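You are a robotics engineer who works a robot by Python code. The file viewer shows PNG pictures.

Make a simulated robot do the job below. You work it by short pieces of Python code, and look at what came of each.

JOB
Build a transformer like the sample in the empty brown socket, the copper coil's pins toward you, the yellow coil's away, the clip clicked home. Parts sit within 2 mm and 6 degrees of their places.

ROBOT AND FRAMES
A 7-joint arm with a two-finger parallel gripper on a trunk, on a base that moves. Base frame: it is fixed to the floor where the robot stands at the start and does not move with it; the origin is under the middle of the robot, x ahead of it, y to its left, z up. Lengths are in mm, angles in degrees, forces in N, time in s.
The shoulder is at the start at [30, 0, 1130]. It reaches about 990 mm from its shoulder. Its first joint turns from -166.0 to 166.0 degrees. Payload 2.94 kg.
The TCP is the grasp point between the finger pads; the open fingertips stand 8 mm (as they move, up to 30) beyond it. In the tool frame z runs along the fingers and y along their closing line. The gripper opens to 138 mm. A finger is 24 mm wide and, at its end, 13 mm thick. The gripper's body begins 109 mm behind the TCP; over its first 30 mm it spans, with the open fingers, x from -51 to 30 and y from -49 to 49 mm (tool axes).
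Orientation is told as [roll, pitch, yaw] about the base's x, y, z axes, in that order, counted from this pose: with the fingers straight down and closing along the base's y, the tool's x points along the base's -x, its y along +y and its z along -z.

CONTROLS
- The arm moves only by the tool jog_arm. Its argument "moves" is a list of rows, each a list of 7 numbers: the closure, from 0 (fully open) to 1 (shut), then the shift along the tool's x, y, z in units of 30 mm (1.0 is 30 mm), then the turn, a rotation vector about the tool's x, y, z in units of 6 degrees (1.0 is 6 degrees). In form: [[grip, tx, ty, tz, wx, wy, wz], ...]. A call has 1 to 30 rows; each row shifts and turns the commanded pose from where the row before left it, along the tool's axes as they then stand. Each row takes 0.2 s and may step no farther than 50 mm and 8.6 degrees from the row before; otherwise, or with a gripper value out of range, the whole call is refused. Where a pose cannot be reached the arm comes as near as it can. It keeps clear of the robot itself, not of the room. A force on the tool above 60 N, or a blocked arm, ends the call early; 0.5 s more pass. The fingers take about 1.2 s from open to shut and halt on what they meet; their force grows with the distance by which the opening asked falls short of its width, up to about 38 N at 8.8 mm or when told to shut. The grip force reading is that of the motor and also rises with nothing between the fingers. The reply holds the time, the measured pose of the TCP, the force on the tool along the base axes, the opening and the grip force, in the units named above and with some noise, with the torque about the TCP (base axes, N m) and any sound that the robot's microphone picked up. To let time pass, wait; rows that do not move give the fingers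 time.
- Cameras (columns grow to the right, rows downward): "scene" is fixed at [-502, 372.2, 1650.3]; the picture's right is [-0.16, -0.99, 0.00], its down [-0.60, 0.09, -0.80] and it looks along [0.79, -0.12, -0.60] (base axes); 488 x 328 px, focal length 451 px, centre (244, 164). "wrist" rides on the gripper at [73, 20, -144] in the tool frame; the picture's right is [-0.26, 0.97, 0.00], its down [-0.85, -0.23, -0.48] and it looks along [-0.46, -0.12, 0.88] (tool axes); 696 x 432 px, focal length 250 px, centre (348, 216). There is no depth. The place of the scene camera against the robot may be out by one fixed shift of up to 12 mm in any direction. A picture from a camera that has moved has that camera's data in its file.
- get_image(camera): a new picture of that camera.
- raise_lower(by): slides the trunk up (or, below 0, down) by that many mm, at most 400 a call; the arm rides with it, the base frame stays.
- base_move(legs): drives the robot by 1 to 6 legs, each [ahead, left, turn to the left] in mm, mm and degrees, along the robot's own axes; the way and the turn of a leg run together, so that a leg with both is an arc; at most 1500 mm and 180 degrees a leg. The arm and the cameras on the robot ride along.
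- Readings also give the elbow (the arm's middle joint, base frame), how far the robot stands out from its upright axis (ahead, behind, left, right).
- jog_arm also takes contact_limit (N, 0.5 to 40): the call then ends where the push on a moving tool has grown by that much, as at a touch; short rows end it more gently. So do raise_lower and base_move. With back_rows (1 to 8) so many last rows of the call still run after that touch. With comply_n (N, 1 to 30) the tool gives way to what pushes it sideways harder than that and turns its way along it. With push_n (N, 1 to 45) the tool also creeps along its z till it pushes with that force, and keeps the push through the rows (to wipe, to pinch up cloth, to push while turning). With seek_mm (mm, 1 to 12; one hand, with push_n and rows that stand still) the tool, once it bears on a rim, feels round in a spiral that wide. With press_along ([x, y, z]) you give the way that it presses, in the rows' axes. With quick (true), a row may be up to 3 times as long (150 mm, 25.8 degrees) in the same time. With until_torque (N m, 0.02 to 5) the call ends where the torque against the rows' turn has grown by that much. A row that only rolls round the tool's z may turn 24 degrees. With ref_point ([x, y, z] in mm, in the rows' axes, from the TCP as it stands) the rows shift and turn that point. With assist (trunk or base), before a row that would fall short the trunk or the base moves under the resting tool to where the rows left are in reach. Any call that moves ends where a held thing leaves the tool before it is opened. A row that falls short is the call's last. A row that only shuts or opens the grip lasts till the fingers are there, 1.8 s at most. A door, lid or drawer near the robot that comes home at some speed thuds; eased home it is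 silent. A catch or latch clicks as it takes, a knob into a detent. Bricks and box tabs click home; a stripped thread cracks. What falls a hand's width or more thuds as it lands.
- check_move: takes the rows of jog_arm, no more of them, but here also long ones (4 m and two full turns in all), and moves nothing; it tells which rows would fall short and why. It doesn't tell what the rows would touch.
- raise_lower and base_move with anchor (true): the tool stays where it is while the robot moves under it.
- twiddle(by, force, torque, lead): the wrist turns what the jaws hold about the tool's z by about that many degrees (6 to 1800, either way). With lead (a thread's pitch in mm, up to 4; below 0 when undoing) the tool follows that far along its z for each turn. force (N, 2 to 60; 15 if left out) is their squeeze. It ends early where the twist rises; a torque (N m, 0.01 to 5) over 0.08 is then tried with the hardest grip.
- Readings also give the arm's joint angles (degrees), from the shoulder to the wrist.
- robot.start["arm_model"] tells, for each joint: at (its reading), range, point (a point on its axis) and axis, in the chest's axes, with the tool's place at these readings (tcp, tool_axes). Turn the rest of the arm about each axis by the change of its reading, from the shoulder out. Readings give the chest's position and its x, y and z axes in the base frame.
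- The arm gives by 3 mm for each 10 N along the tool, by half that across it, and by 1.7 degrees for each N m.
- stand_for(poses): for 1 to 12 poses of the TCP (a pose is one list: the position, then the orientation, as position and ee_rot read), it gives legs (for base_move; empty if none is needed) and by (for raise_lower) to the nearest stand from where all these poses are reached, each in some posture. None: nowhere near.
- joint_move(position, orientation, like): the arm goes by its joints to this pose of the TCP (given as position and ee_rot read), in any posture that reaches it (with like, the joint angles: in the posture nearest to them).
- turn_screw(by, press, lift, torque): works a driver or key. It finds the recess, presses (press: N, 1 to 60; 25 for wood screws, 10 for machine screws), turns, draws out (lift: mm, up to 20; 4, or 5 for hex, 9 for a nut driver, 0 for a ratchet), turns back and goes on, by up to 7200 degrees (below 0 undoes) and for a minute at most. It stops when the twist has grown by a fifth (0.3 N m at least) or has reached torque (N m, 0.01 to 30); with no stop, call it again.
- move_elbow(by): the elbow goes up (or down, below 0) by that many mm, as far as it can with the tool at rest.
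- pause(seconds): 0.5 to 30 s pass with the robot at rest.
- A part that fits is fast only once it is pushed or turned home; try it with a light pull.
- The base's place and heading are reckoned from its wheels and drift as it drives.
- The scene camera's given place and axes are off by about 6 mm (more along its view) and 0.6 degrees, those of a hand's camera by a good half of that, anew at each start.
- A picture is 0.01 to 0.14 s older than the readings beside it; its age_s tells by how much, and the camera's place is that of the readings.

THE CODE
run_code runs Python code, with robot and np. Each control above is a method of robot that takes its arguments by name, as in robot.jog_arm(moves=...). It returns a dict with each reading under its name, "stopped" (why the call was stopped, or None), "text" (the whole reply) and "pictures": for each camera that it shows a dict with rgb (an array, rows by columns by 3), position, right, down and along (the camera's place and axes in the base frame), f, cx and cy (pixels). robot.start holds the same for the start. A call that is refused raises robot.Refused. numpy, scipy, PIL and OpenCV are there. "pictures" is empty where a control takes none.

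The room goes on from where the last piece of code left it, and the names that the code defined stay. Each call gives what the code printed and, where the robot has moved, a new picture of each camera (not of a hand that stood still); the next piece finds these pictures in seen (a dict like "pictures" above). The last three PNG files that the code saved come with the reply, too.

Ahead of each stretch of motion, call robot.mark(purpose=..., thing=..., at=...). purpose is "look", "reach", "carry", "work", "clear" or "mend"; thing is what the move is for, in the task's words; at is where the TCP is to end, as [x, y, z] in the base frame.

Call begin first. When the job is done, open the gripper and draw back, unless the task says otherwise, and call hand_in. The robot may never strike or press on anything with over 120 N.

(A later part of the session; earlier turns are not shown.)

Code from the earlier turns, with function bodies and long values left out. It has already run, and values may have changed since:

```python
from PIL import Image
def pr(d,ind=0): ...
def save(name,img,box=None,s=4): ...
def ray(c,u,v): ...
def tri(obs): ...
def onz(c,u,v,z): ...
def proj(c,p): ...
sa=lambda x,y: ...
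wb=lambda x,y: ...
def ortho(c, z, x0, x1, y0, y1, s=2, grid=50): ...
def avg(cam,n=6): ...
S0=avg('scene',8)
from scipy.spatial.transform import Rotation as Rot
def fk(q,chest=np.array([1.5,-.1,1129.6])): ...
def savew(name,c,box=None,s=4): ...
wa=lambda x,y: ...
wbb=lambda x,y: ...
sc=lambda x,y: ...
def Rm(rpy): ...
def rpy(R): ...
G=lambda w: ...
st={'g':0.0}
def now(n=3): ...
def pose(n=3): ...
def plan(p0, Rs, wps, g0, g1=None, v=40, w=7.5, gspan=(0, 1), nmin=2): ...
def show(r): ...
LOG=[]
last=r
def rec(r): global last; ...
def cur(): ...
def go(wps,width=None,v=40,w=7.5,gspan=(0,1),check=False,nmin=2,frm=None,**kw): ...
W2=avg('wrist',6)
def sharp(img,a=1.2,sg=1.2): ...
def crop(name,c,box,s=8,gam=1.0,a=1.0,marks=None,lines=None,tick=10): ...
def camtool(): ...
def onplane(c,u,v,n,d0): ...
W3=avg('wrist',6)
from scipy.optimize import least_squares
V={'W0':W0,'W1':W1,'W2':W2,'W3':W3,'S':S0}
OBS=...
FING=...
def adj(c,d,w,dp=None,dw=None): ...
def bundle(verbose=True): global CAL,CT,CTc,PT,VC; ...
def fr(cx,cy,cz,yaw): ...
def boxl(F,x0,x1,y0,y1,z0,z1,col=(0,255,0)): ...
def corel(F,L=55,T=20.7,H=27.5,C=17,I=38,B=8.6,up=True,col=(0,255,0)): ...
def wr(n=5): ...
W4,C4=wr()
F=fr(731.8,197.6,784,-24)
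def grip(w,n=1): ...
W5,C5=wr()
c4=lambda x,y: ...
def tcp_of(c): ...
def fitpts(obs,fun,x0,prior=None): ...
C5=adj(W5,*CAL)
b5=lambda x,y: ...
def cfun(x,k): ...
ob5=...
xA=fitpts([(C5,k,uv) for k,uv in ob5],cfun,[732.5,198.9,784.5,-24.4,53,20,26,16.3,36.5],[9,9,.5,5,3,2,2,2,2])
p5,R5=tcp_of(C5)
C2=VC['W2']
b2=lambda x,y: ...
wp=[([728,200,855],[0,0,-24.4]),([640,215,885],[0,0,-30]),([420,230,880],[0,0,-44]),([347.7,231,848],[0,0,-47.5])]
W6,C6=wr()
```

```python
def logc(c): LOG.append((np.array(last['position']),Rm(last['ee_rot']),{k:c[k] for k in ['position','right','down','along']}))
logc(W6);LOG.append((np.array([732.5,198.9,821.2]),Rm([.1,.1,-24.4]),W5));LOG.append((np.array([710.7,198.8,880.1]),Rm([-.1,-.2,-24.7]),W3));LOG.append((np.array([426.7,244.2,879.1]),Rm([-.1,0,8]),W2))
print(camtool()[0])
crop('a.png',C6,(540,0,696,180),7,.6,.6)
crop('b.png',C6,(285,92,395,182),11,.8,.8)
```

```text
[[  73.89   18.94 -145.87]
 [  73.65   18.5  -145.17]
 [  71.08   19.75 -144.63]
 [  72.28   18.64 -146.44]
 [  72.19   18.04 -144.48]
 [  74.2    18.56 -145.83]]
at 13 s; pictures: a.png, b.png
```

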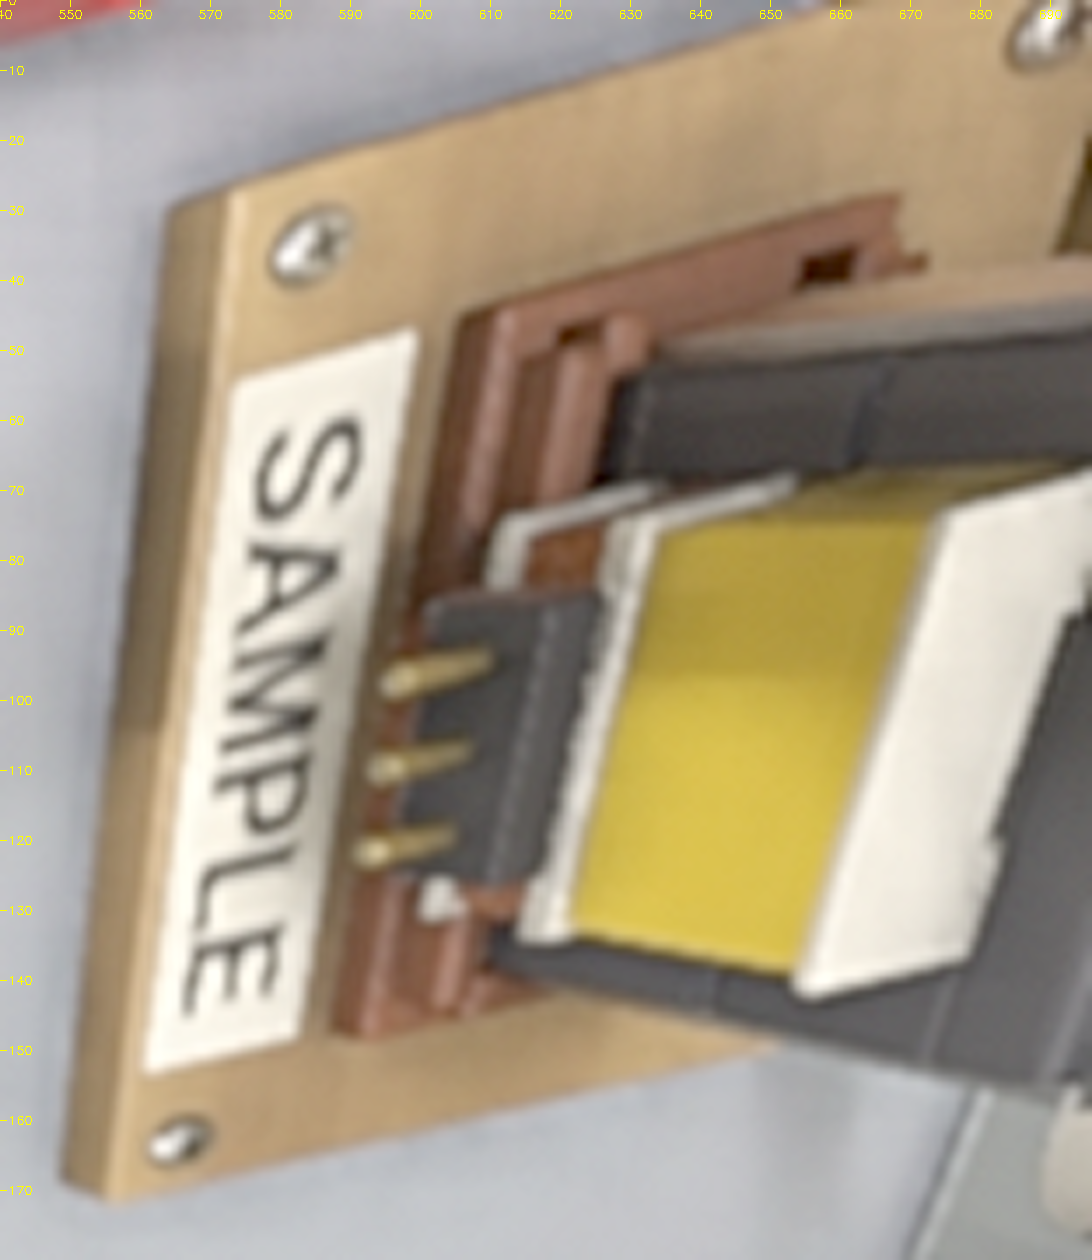

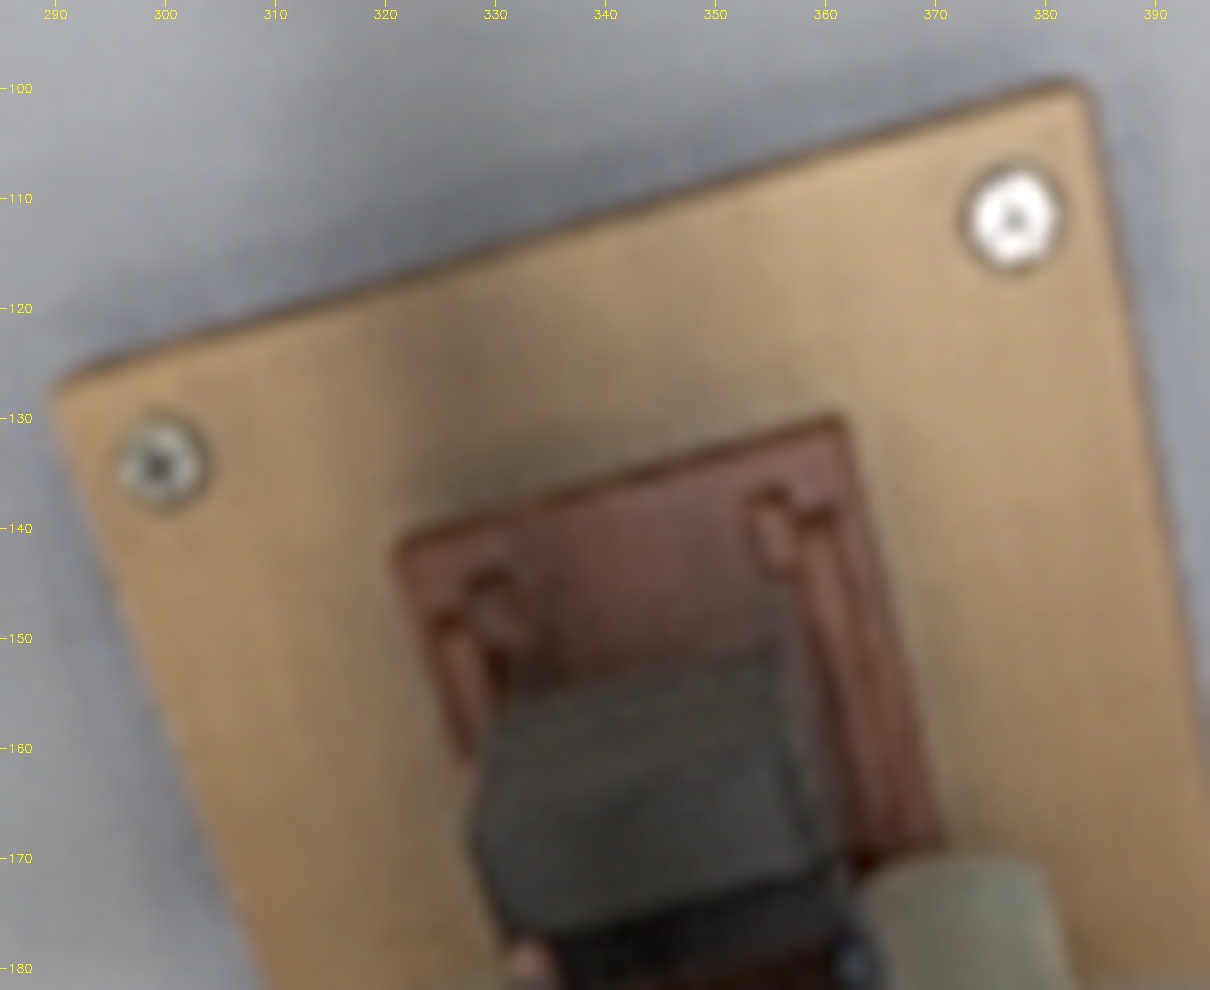

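```python
V['W6']=W6
a6=lambda x,y:(540+x/7,y/7); b6=lambda x,y:(285+x/11,92+y/11)
OBS['k3']['W6']=b6(161,465);OBS['k4']['W6']=b6(1014,219);OBS['b3']['W6']=b6(388,538);OBS['b4']['W6']=b6(848,406)
OBS['m1']['W6']=a6(313,246);OBS['m2']['W6']=a6(1052,30);OBS['m4']={'W6':a6(181,1140),'W1':(377.8,205.6),'W0':(609.3,152)}
OBS['y1']={'W6':a6(802,992),'W2':(479,239.2),'W1':(394.7,218.5)}
OBS['y2']={'W6':a6(943,513),'W2':(516.5,209.5),'W1':(416.3,213.3)}
OBS['y3']={'W6':a6(618,517),'W2':(500.6,197)}
OBS['y4']={'W6':a6(517,940),'W2':(466.8,224)}
OBS['pin1']={'W6':a6(393,683),'W2':(480,196.3)};OBS['pin3']={'W6':a6(368,852),'W2':(465.5,207.5)}
OBS['p1']={'W6':b6(492,597),'W2':b2(641,208)};OBS['p2']={'W6':b6(772,520),'W2':b2(793,356)}
OBS['f1']={'W6':a6(505,518),'W2':(494.8,193)}
import inspect
bundle()
C6=adj(W6,*CAL);p6,R6=tcp_of(C6);print(p6,rpy(R6));print(tcp_of(VC['W6'])[0])
```

```text
cal [-0.66  0.79 -1.35 -0.37 -0.21 -0.02 11.69  0.99 29.67] sd [0.43 0.56 1.19 0.14 0.12 0.11 0.19 0.24 0.61] cost 34.514606348164044 291 162
cam in tool [  73.01   18.09 -146.97]
W0 [-1.95  1.29  0.02 -0.01  0.01 -0.41]
W1 [ 0.32 -0.13 -0.04 -0.02 -0.04  0.  ]
W2 [-0.1   0.05 -0.31 -0.01  0.    0.01]
W3 [ 0.17  0.25  0.44  0.01 -0.02 -0.01]
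S [ 3.46  2.61 -4.53  0.32 -0.03 -0.16]
W4 [-0.17 -0.2  -0.84 -0.01  0.01 -0.  ]
W6 [-0.15  0.03  0.69  0.02 -0.01 -0.  ]
k1 [400.22 218.57 793.5 ] {'W0': 0.2, 'W1': 0.2, 'W2': 0.0, 'S': 0.2}
k2 [355.14 176.87 793.33] {'W0': 0.0, 'W1': 0.2, 'W2': 0.0, 'S': 0.1}
k3 [294.53 242.18 793.46] {'W0': 0.1, 'W1': 0.6, 'S': 0.0, 'W6': 0.1}
k4 [339.9  284.24 793.25] {'W0': 0.3, 'W1': 0.1, 'W2': 0.2, 'S': 0.2, 'W6': 0.2}
b1 [383.28 215.82 796.32] {'W0': 0.1, 'W1': 0.5, 'W2': 0.1}
b2 [358.95 193.58 796.7 ] {'W0': 0.1, 'W1': 0.1, 'W2': 0.1}
b3 [311.05 245.72 796.82] {'W0': 0.6, 'W1': 0.3, 'W2': 0.1, 'W6': 0.1}
b4 [335.58 268.22 794.54] {'W1': 0.1, 'W2': 0.4, 'W6': 0.3}
m1 [437.55 388.14 792.7 ] {'W1': 0.5, 'W2': 0.6, 'W0': 0.3, 'S': 0.2, 'W6': 0.0}
m2 [482.49 429.44 792.79] {'W1': 0.2, 'W2': 0.1, 'W6': 0.0}
m3 [542.55 363.71 794.01] {'W1': 0.1, 'W2': 0.0, 'W0': 0.1}
tip [595.45 174.43 787.72] {'W1': 0.4, 'W2': 0.2, 'W3': 0.3, 'S': 0.0, 'W4': 0.3}
tip2 [606.52 184.04 789.59] {'W1': 0.5, 'W2': 0.3, 'W3': 0.1, 'W4': 0.2}
mat [730.46 237.86 783.41] {'W1': 0.1, 'W3': 0.3, 'W4': 0.2}
cl1 [545.59 158.53 837.05] {'W1': 0.2, 'W3': 0.1}
cl2 [549.42  99.64 837.03] {'W1': 0.0, 'W3': 0.0}
A1 [703.36 199.73 784.8 ] {'W1': 0.1, 'W3': 0.2, 'W4': 0.1}
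A2 [712.29 217.31 781.85] {'W1': 0.3, 'W3': 0.2, 'W4': 0.2}
A3 [760.84 195.73 806.61] {'W1': 0.1, 'W3': 0.2, 'W4': 0.1}
A4 [752.13 177.56 807.6 ] {'W1': 0.2, 'W3': 0.3, 'W4': 0.2}
sc1 [518.9  361.6  853.02] {'W1': 0.5, 'W2': 0.1}
sc2 [476.57 404.32 854.38] {'W1': 0.5, 'W2': 0.1}
B1 [647.8  140.45 807.  ] {'W3': 0.3, 'W4': 0.2}
B2 [660.5  124.94 807.35] {'W3': 0.1, 'W4': 0.0}
B3 [690.48 170.96 773.41] {'W3': 0.4, 'W4': 0.3, 'W1': 0.2}
B4 [702.79 157.78 805.02] {'W4': 0.0, 'W1': 0.0}
B5 [647.84 140.07 781.49] {'W3': 0.6, 'W4': 0.3, 'W1': 0.3}
m4 [497.76 322.48 793.22] {'W6': 0.0, 'W1': 0.1, 'W0': 0.1}
y1 [488.31 348.92 842.73] {'W6': 0.1, 'W2': 0.1, 'W1': 1.2}
y2 [460.81 374.61 844.76] {'W6': 0.1, 'W2': 0.3, 'W1': 0.4}
y3 [461.74 375.26 818.75] {'W6': 0.0, 'W2': 0.1}
y4 [487.28 348.04 818.14] {'W6': 0.1, 'W2': 0.2}
pin1 [462.75 360.4  810.54] {'W6': 0.2, 'W2': 0.6}
pin3 [473.37 348.77 811.07] {'W6': 0.2, 'W2': 0.4}
p1 [319.06 245.98 799.42] {'W6': 0.2, 'W2': 0.1}
p2 [334.03 260.2  801.01] {'W6': 0.1, 'W2': 0.1}
f1 [463.37 376.24 805.97] {'W6': 0.2, 'W2': 0.6}
[347.55 228.1  848.36] [ -0.04   0.04 -47.19]
[347.42 228.18 849.03]
at 13 s; pictures: none, as the robot has not moved
```

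```python
C6=VC['W6'];p6,R6=tcp_of(C6)
xA=fitpts([(C6,k,uv) for k,uv in ob5],cfun,[347.5,228.1,811.5,-47.3,53,20,26,16.3,36.5],[9,9,.5,5,3,2,2,2,2])
print('in tool',R6.T@(xA[:3]-p6))
SK=np.array([347.3,230.6,796.5]);SY=-47.3
Fs=fr(*SK,SY)
for k in ['p1','p2','b1','b2','b3','b4']:
    a=np.radians(SY);d=PT[k]-SK;print(k,np.array([d[0]*np.cos(a)+d[1]*np.sin(a),-d[0]*np.sin(a)+d[1]*np.cos(a),d[2]]))
L=boxl(Fs,-27,27,-10,10,0,0,(255,255,0))+boxl(Fs,-35.4,35.4,-16.6,16.6,0,0,(0,255,255))
crop('a.png',C6,(300,115,400,245),9,.6,.6,lines=L+corel(fr(*xA[:4]),xA[4],xA[5],xA[6],xA[7],xA[8],8.2))
crop('b.png',VC['W2'],(270,5,380,135),9,.7,.6,lines=L)
```

```text
fit [347.73 228.62 811.5  -47.08  53.69  19.66  24.38  16.45  37.5 ] rms px 0.24072167802621114
in tool [ 0.09  0.54 37.53]
p1 [-30.45 -10.32   2.92]
p2 [-30.76  10.32   4.51]
b1 [35.27 16.42 -0.18]
b2 [ 35.11 -16.55   0.2 ]
b3 [-35.69 -16.39   0.32]
b4 [-35.59  16.9   -1.96]
at 13 s; pictures: a.png, b.png
```

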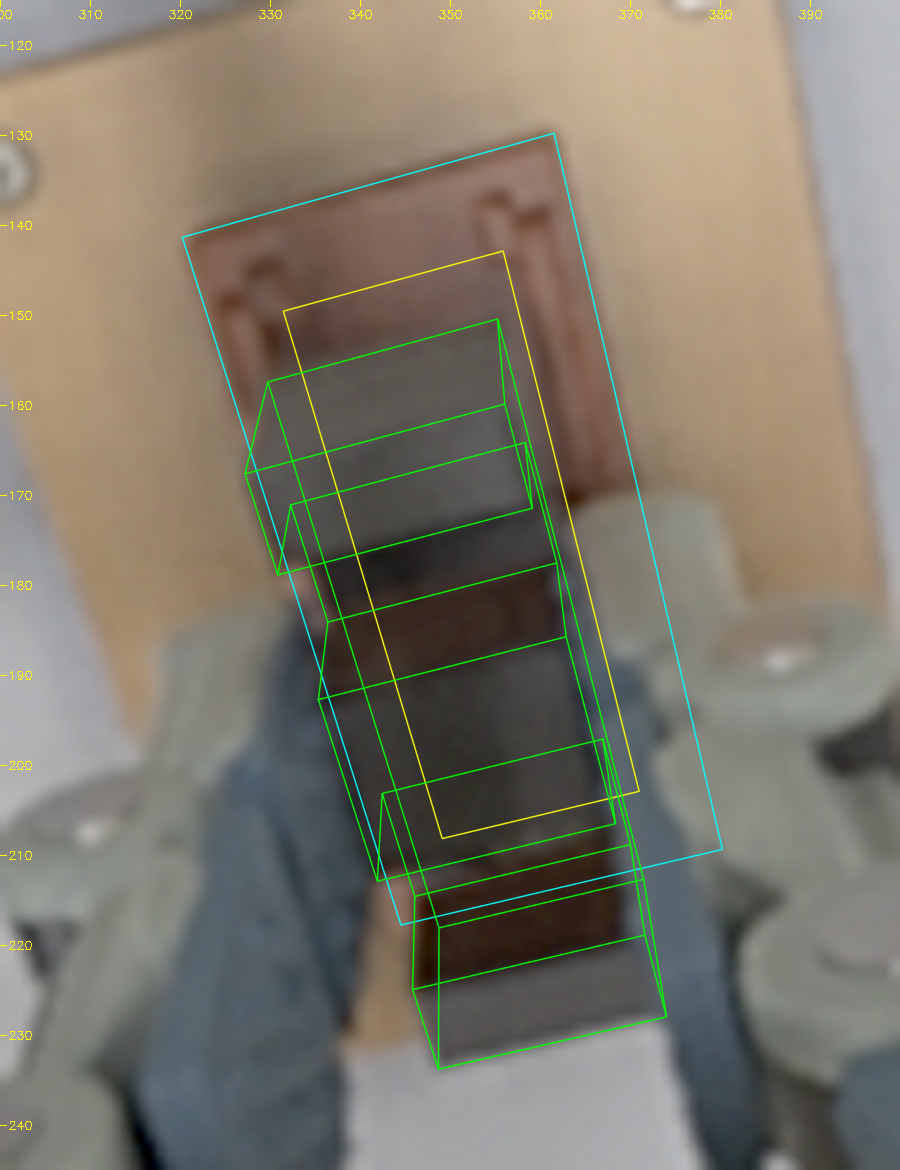

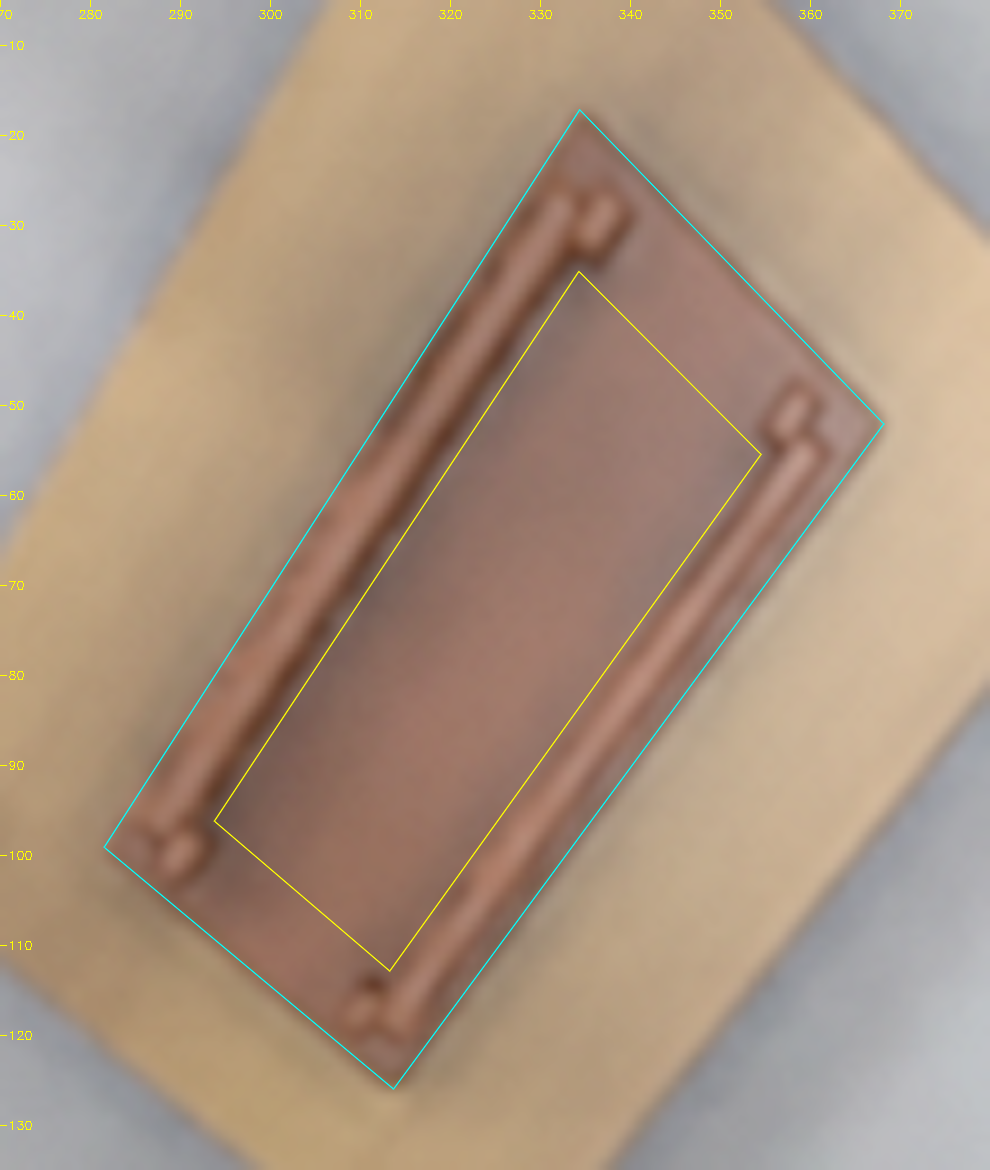

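```python
def rel(steps,g=None,**kw):
    # steps: base-frame increments [dx,dy,dz,dyaw] (optionally 5th = width)
    p,R=cur();rows=[]
    for s in steps:
        if len(s)>4: st['g']=G(s[4])
        t=R.T@np.array(s[:3],float);dR=Rot.from_euler('z',s[3] if len(s)>3 else 0,degrees=True).as_matrix()
        a=Rot.from_matrix(R.T@dR@R).as_rotvec()*57.29578
        rows.append([st['g']]+list(map(float,t/30))+list(map(float,a/6)));R=dR@R
    r=robot.jog_arm(moves=rows,**kw);rec(r);show(r);return r
r=rel([[-.3,1.3,-4,-.1],[-.1,.7,-3,-.1],[0,0,-2.5],[0,0,-2],[0,0,-2],[0,0,-1.5],[0,0,-1.5],[0,0,-1.5]],contact_limit=5)
W7,C7=wr();logc(W7);p7,R7=tcp_of(C7);print(p7,rpy(R7))
crop('a.png',C7,(290,115,400,245),9,.6,.6,lines=L)
```

```text
stopped stopped in row 3: the force on the tool changed by as much as was asked; the commanded pose now lies on the row's line, as far along as the tool got
t: 13.8
position: [346.2, 230.3, 844.6]
ee_rot: [-0.2, 0.1, -47.3]
force: [-0.6, 1.9, 0.7]
wrist_torque: [0.04, -0.02, 0.02]
width: 21.3
finger_force: 32.9
joint angles: [7.0, 23.6, -6.7, 141.9, 10.5, 15.0, 65.6]
joints allow a turn about the tool's z of: [160.0, -320.0]
trunk travel left (down, up): [-350.0, 103.0]
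chest position: [66.0, 69.8, 1130.6]
stopped in row 3: the force on the tool changed by as much as was asked; the commanded pose now lies on the row's line, as far along as the tool got
[346.77 230.07 844.22] [ -0.13   0.01 -47.22]
at 14 s; pictures: scene, wrist, a.png
```

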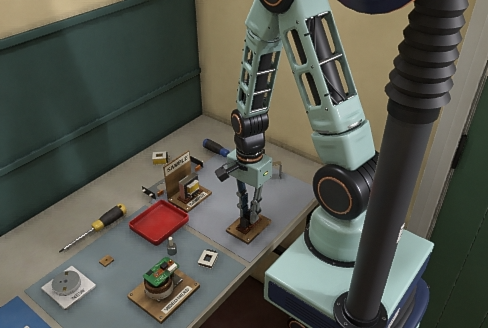

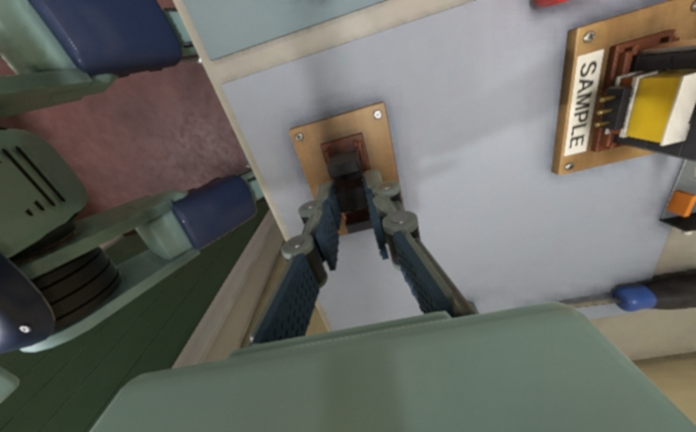

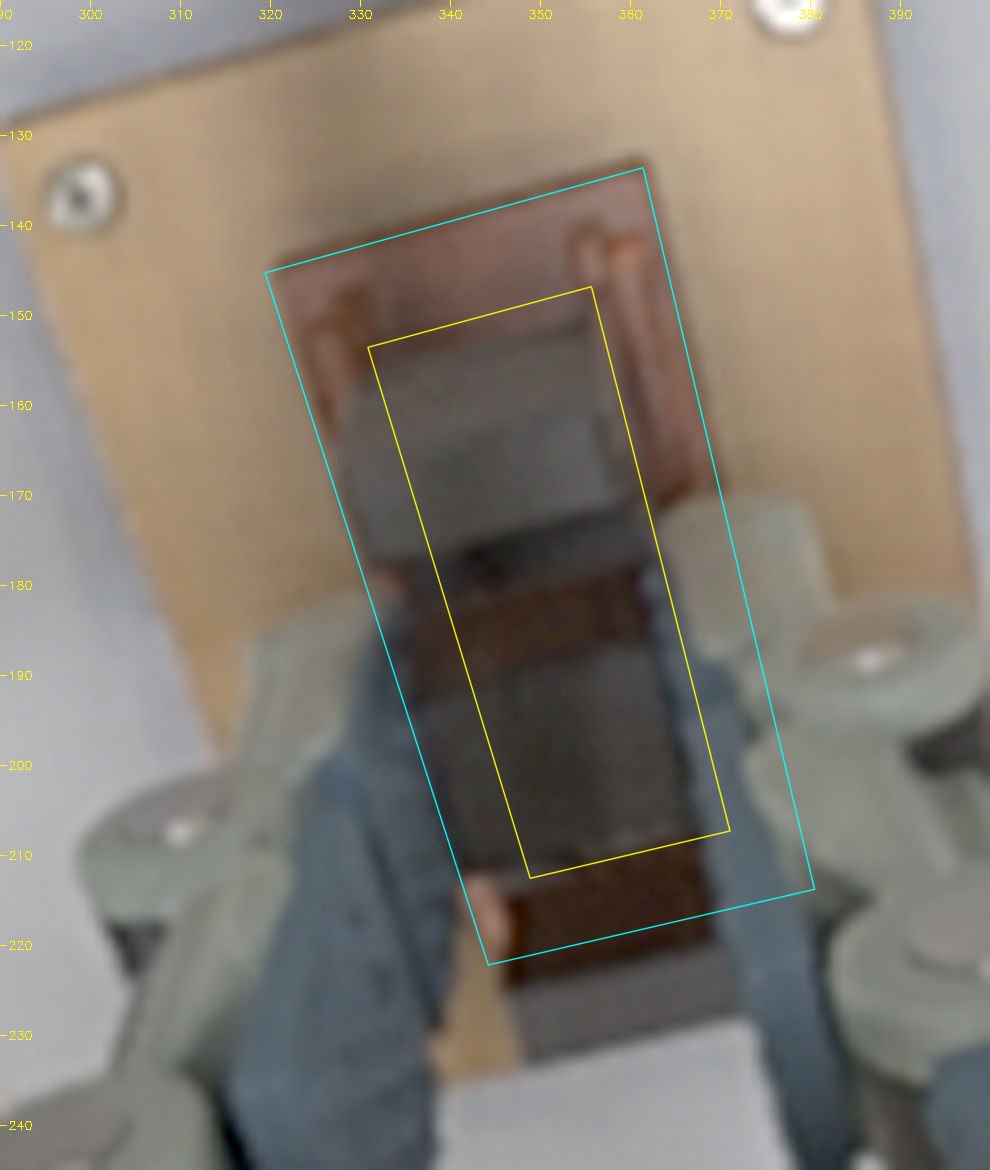

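```python
r=robot.pause(seconds=1.0);rec(r);show(r)
S7=avg('scene',6)
Sc=lambda c:adj(c,np.zeros(3),np.zeros(3),VC['S']['position']-S0['position'],Rot.from_matrix(np.array([VC['S'][k] for k in ('right','down','along')]).T@np.array([adj(S0,np.zeros(3),np.zeros(3))[k] for k in ('right','down','along')])).as_rotvec()*57.29578)
cb=p7+R7@np.array([.09,.54,37.5])
crop('a.png',Sc(S7),(220,190,280,250),16,.6,.3)
crop('b.png',Sc(S7),(220,190,280,250),16,.6,.3,lines=L+corel(fr(*cb,-47.1),53.7,19.7,25,16.4,37.5,8.2))
```

```text
stopped None
t: 14.8
position: [346.2, 230.3, 844.6]
ee_rot: [-0.2, 0.1, -47.3]
force: [-1.5, 1.1, -0.2]
mean force: [-0.47, 1.31, -0.46]
wrist_torque: [0.02, -0.01, 0.0]
width: 21.3
finger_force: 33.3
joint angles: [7.0, 23.6, -6.7, 141.9, 10.5, 15.1, 65.7]
trunk travel left (down, up): [-350.0, 103.0]
chest position: [66.0, 69.8, 1130.7]
at 15 s; pictures: scene, wrist, a.png, b.png
```

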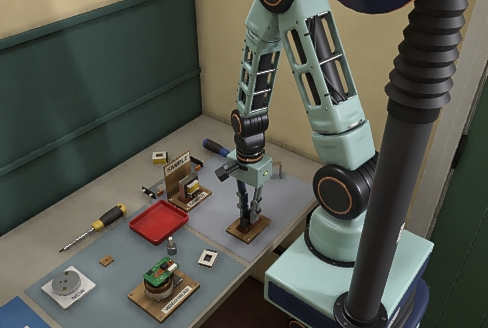

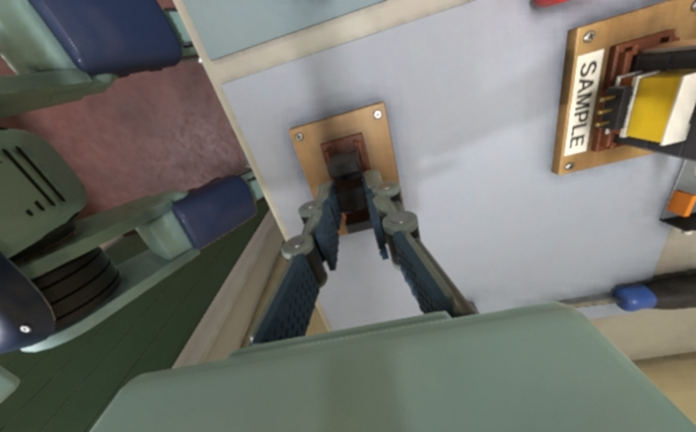

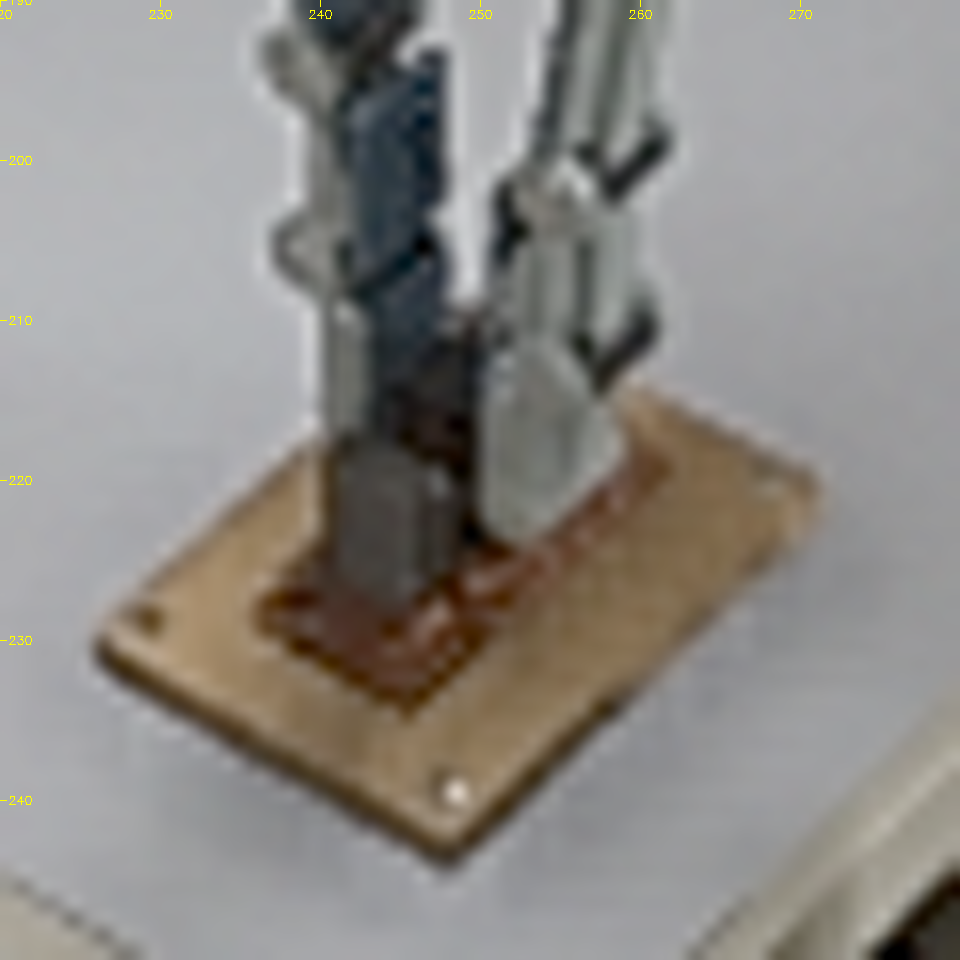

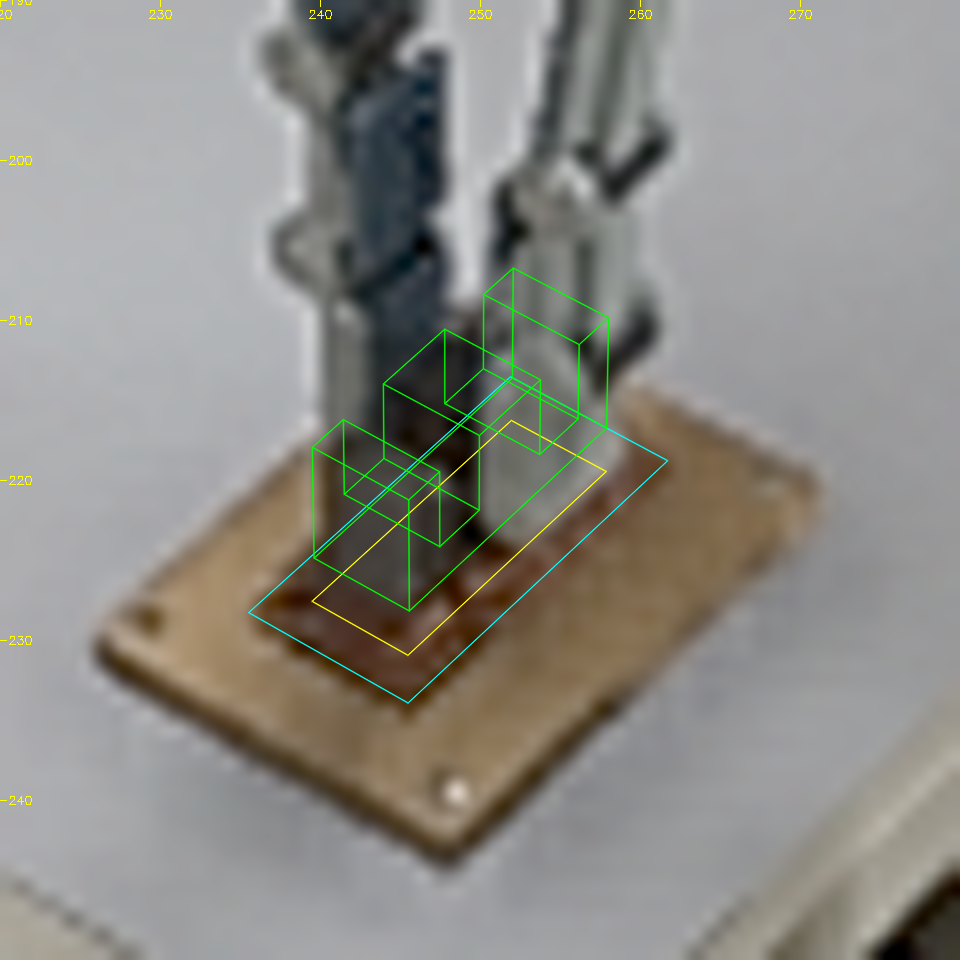

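```python
SM=np.mean([PT[k] for k in ['m1','m2','m3','m4']],0);print(SM)
def loc(p,c0,yaw):
    a=np.radians(yaw);d=np.array(p)-[c0[0],c0[1],0];return np.array([d[0]*np.cos(a)+d[1]*np.sin(a),-d[0]*np.sin(a)+d[1]*np.cos(a),d[2]])
MY=-47.5
n=np.array([-np.sin(np.radians(MY)),np.cos(np.radians(MY)),0]);ax=np.array([np.cos(np.radians(MY)),np.sin(np.radians(MY)),0])
def ony(c,uv,y): return loc(onplane(c,*uv,n,SM[:2]@n[:2]+y),SM,MY)
def onx(c,uv,x): return loc(onplane(c,*uv,ax,SM[:2]@ax[:2]+x),SM,MY)
C6=VC['W6']
print('base front bottom/top',ony(C6,a6(457,318),-16.5),ony(C6,a6(500,308),-16.5),ony(C6,a6(328,1030),-16.5),ony(C6,a6(368,1040),-16.5))
print('base back top',ony(C6,a6(900,195),16.5))
for y in (-14,-15): print('rail outer bottom/top',y,ony(C6,a6(520,350),y),ony(C6,a6(567,345),y))
for y in (-13,-12): print('rail top far',y,ony(C6,a6(600,338),y))
print('back rail top',ony(C6,a6(927,262),14.5),'post',ony(C6,a6(625,325),-10.3),ony(C6,a6(875,250),10.3))
print('core joint',ony(C6,a6(885,368),-10),ony(C6,a6(848,462),-10),ony(C6,a6(718,965),-10),ony(C6,a6(712,1012),-10))
print('core edges',ony(C6,a6(620,378),-10),ony(C6,a6(1090,335),-10),ony(C6,a6(490,965),-10),ony(C6,a6(925,1078),-10),ony(C6,a6(1035,1100),-10))
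for k in ['y1','y2','y3','y4','f1','pin1','pin3','sc1','sc2']: print(k,loc(PT[k],SM,MY))
a2=lambda x,y:(440+x/8,140+y/8)
print('W2 core top',ony(VC['W2'],a2(350,950),-10),ony(VC['W2'],a2(822,610),-10),'clip',ony(VC['W2'],a2(335,972),-10),ony(VC['W2'],a2(860,608),-10))
Fm=fr(SM[0],SM[1],0,MY)
LL=boxl(Fm,-35.4,35.4,-16.6,16.6,792.5,797,(0,255,255))+corel(fr(SM[0],SM[1],797,MY),55,20.7,27.5)+corel(fr(SM[0],SM[1],824.5,MY),55,20.7,27.5,up=False)
crop('a.png',C6,(575,15,696,165),8,.5,.8,lines=LL)
crop('b.png',VC['W2'],(440,165,570,280),9,.6,.8,lines=LL)
```

```text
[490.09 375.94 793.18]
base front bottom/top [-34.87 -16.5  793.08] [-35.24 -16.5  797.47] [ 34.92 -16.5  793.67] [ 34.75 -16.5  798.98]
base back top [-35.21  16.5  797.57]
rail outer bottom/top -14 [-31.17 -14.   797.55] [-31.16 -14.   802.21]
rail outer bottom/top -15 [-31.33 -15.   798.7 ] [-31.33 -15.   803.33]
rail top far -13 [-31.27 -13.   804.18]
rail top far -12 [-31.1  -12.   803.08]
back rail top [-29.87  14.5  803.37] post [-31.65 -10.3  803.34] [-31.97  10.3  802.81]
core joint [-26.38 -10.   825.93] [-19.63 -10.   825.17] [ 22.34 -10.   826.36] [ 26.68 -10.   827.03]
core edges [-27.33 -10.   803.68] [-27.45 -10.   839.3 ] [ 27.   -10.   804.09] [ 28.15 -10.   845.3 ] [ 27.86 -10.   853.18]
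y1 [ 18.72 -19.57 842.73]
y2 [-18.8  -22.48 844.76]
y3 [-18.65 -21.36 818.75]
y4 [ 18.67 -20.91 818.14]
f1 [-18.27 -19.5  805.97]
pin1 [ -7.01 -30.65 810.54]
pin3 [  8.74 -30.68 811.07]
sc1 [ 30.04  11.55 853.02]
sc2 [-30.06   9.21 854.38]
W2 core top [ 26.88 -10.   854.43] [-27.77 -10.   853.92] clip [ 29.48 -10.   855.69] [-29.88 -10.   856.42]
at 15 s; pictures: a.png, b.png
```

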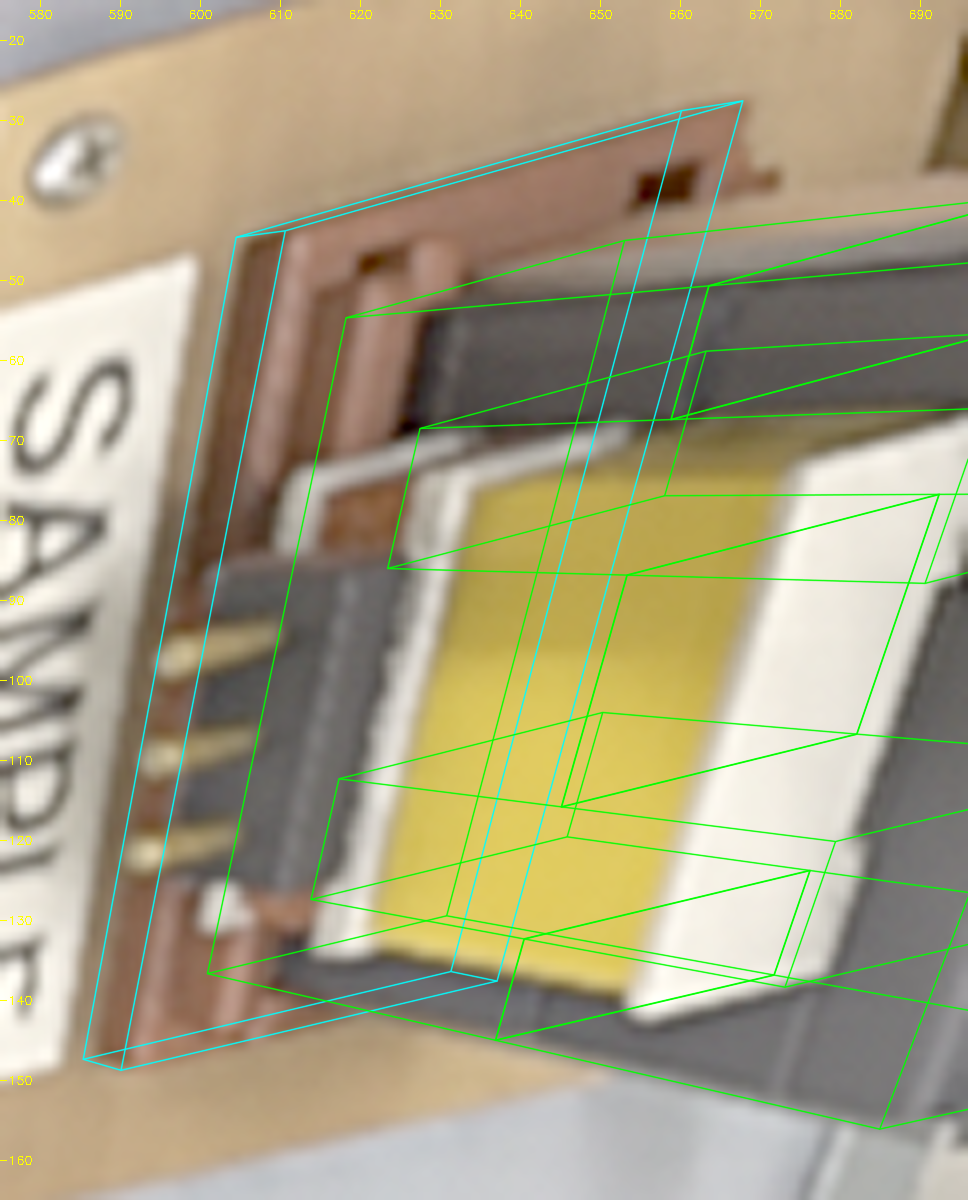

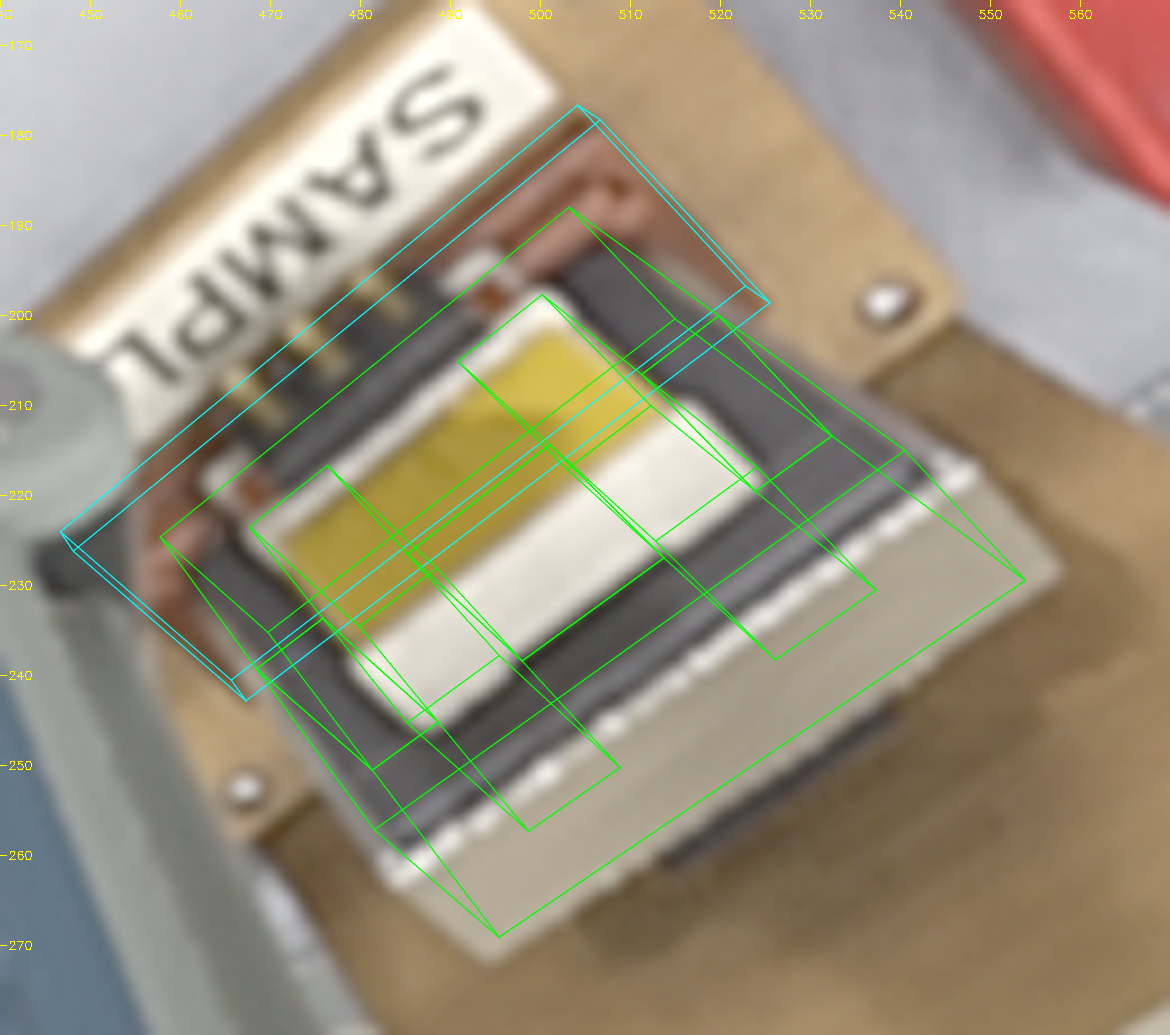

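```python
r=rel([[-.55,1.6,-.5],[0,0,-1.5],[0,0,-1.5],[0,0,-1.5],[0,0,-1],[0,0,-1],[0,0,-1],[0,0,-1],[0,0,-1],[0,0,-1],[0,0,-1]],contact_limit=7)
W8,C8=wr();logc(W8);p8,R8=tcp_of(C8);print(p8,rpy(R8))
crop('a.png',C8,(290,115,400,245),9,.6,.6,lines=L)
```

```text
stopped stopped in row 6: the force on the tool changed by as much as was asked; the commanded pose now lies on the row's line, as far along as the tool got
t: 16.4
position: [346.9, 231.8, 839.8]
ee_rot: [-0.2, 0.1, -47.3]
force: [-0.2, 0.0, 0.0]
wrist_torque: [0.01, 0.03, -0.02]
width: 21.3
finger_force: 33.4
joint angles: [6.9, 24.7, -6.4, 141.6, 10.9, 14.3, 65.7]
joints allow a turn about the tool's z of: [160.0, -320.0]
trunk travel left (down, up): [-350.0, 103.0]
chest position: [66.0, 69.7, 1130.7]
stopped in row 6: the force on the tool changed by as much as was asked; the commanded pose now lies on the row's line, as far along as the tool got
[348.03 231.86 839.  ] [ -0.12   0.1  -47.41]
at 16 s; pictures: scene, wrist, a.png
```

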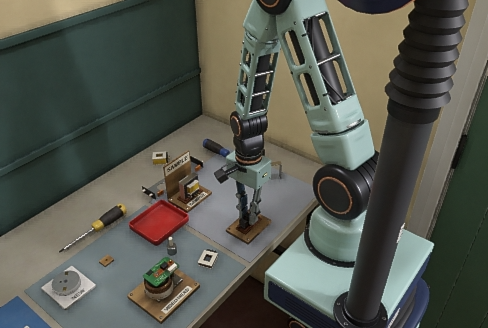

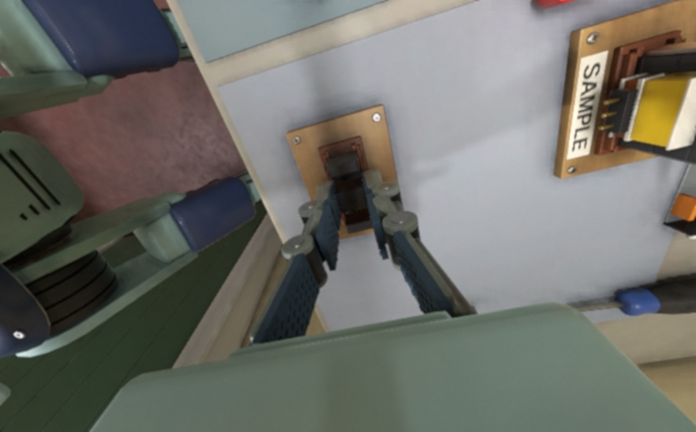

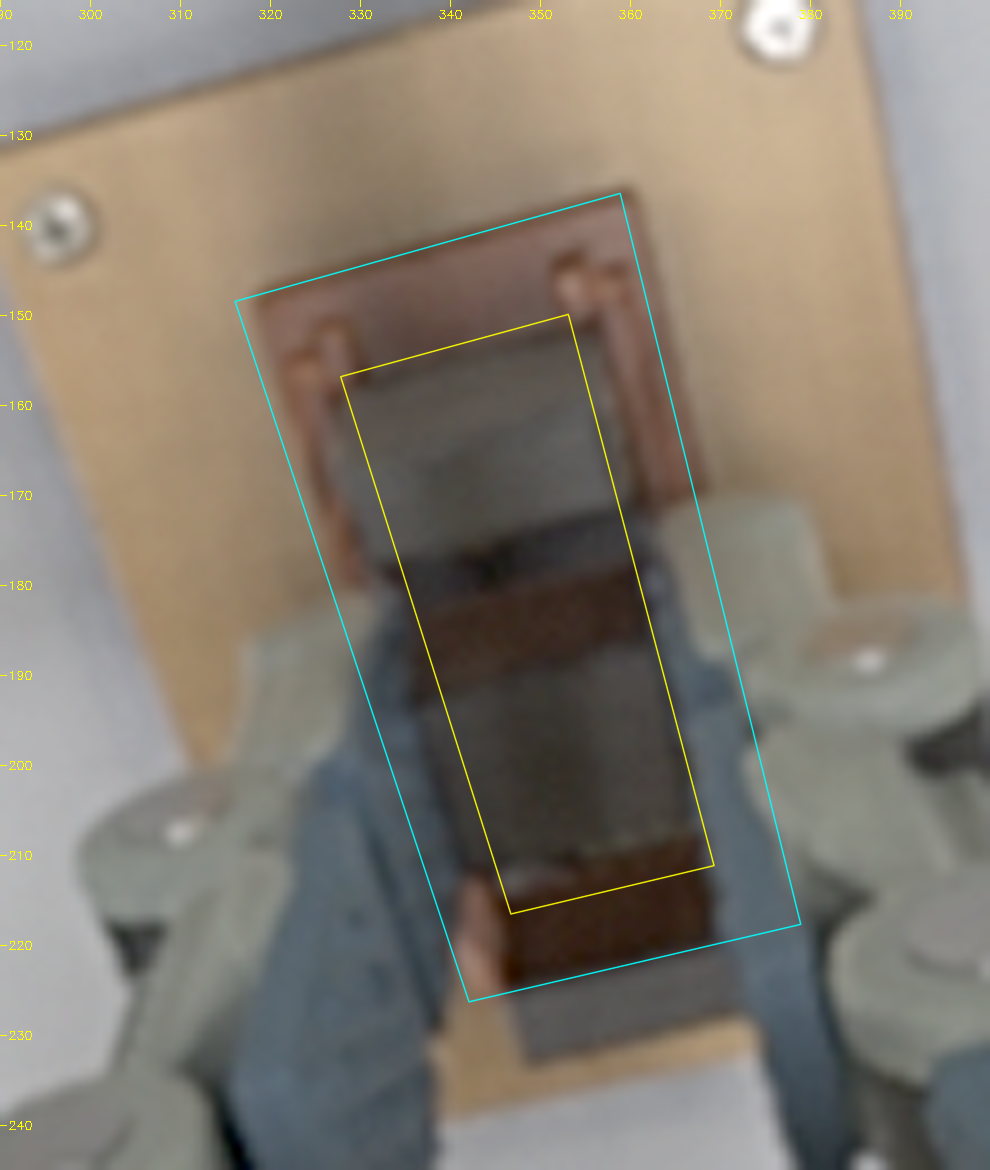

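```python
robot.mark(purpose="clear",thing="lower E core",at=[347,232,875])
r=grip(34)
W9,C9=wr();logc(W9)
def longcheck(poses):
    p,R=cur();rows=[]
    for q,e in poses:
        Rn=Rm(e);t=R.T@(np.array(q)-p);a=Rot.from_matrix(R.T@Rn).as_rotvec()*57.29578
        rows.append([st['g']]+list(map(float,t/30))+list(map(float,a/6)));p=np.array(q,float);R=Rn
    print(robot.check_move(moves=rows)['text'])
for off in (24.4,29,35):
    q=np.array([347.3,230.6])-off*np.array([.735,.678])
    print(off);longcheck([([347,232,880],[0,0,-47]),([268,337,870],[0,0,-30]),([268,337,820],[0,0,-30]),([268,337,870],[0,0,-30]),([*q,870],[0,0,-137.3]),([*q,838],[0,0,-137.3])])
crop('a.png',C9,(290,115,400,245),9,.5,.6)
C1=VC['W1']
print([onz(C1,*wbb(*q),797) for q in [(858,181),(1040,52),(1104,205),(927,326),(980,193),(838,243),(852,275)]])
print('yellow',[onz(C1,*wa(*q),811) for q in [(890,872),(975,912),(1026,856),(940,815),(957,863)]],tri([(VC['S'],145+115/8,125+242/8),(C1,*wa(957,863)[1:])])) if False else None
```

```text
stopped None
t: 17.0
position: [347.0, 231.9, 839.8]
ee_rot: [-0.2, 0.1, -47.3]
force: [1.0, -0.5, 0.6]
mean force: [0.13, -0.02, -0.25]
wrist_torque: [0.0, 0.01, 0.0]
width: 34.5
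finger_force: 0.1
joint angles: [7.0, 24.7, -6.4, 141.6, 10.9, 14.3, 65.7]
joints allow a turn about the tool's z of: [160.0, -320.0]
trunk travel left (down, up): [-350.0, 103.0]
chest position: [66.0, 69.7, 1130.7]
24.4
every row is in reach
29
every row is in reach
35
would fall short: row 5, 6 (row 5: joint 4 at its end (1 is at the shoulder); short by 26.0 mm and 20.0 degrees; the last pose is in reach with the trunk moved by 50.0 mm; with assist the robot looks for a place from which the rows are in reach)
Traceback (most recent call last):
  File "code30", line 16, in <module>
    print([onz(C1,*wbb(*q),797) for q in [(858,181),(1040,52),(1104,205),(927,326),(980,193),(838,243),(852,275)]])
           ~~~^^^^^^^^^^^^^^^^^
TypeError: onz() takes 4 positional arguments but 5 were given
at 17 s; pictures: scene, wrist, a.png
```

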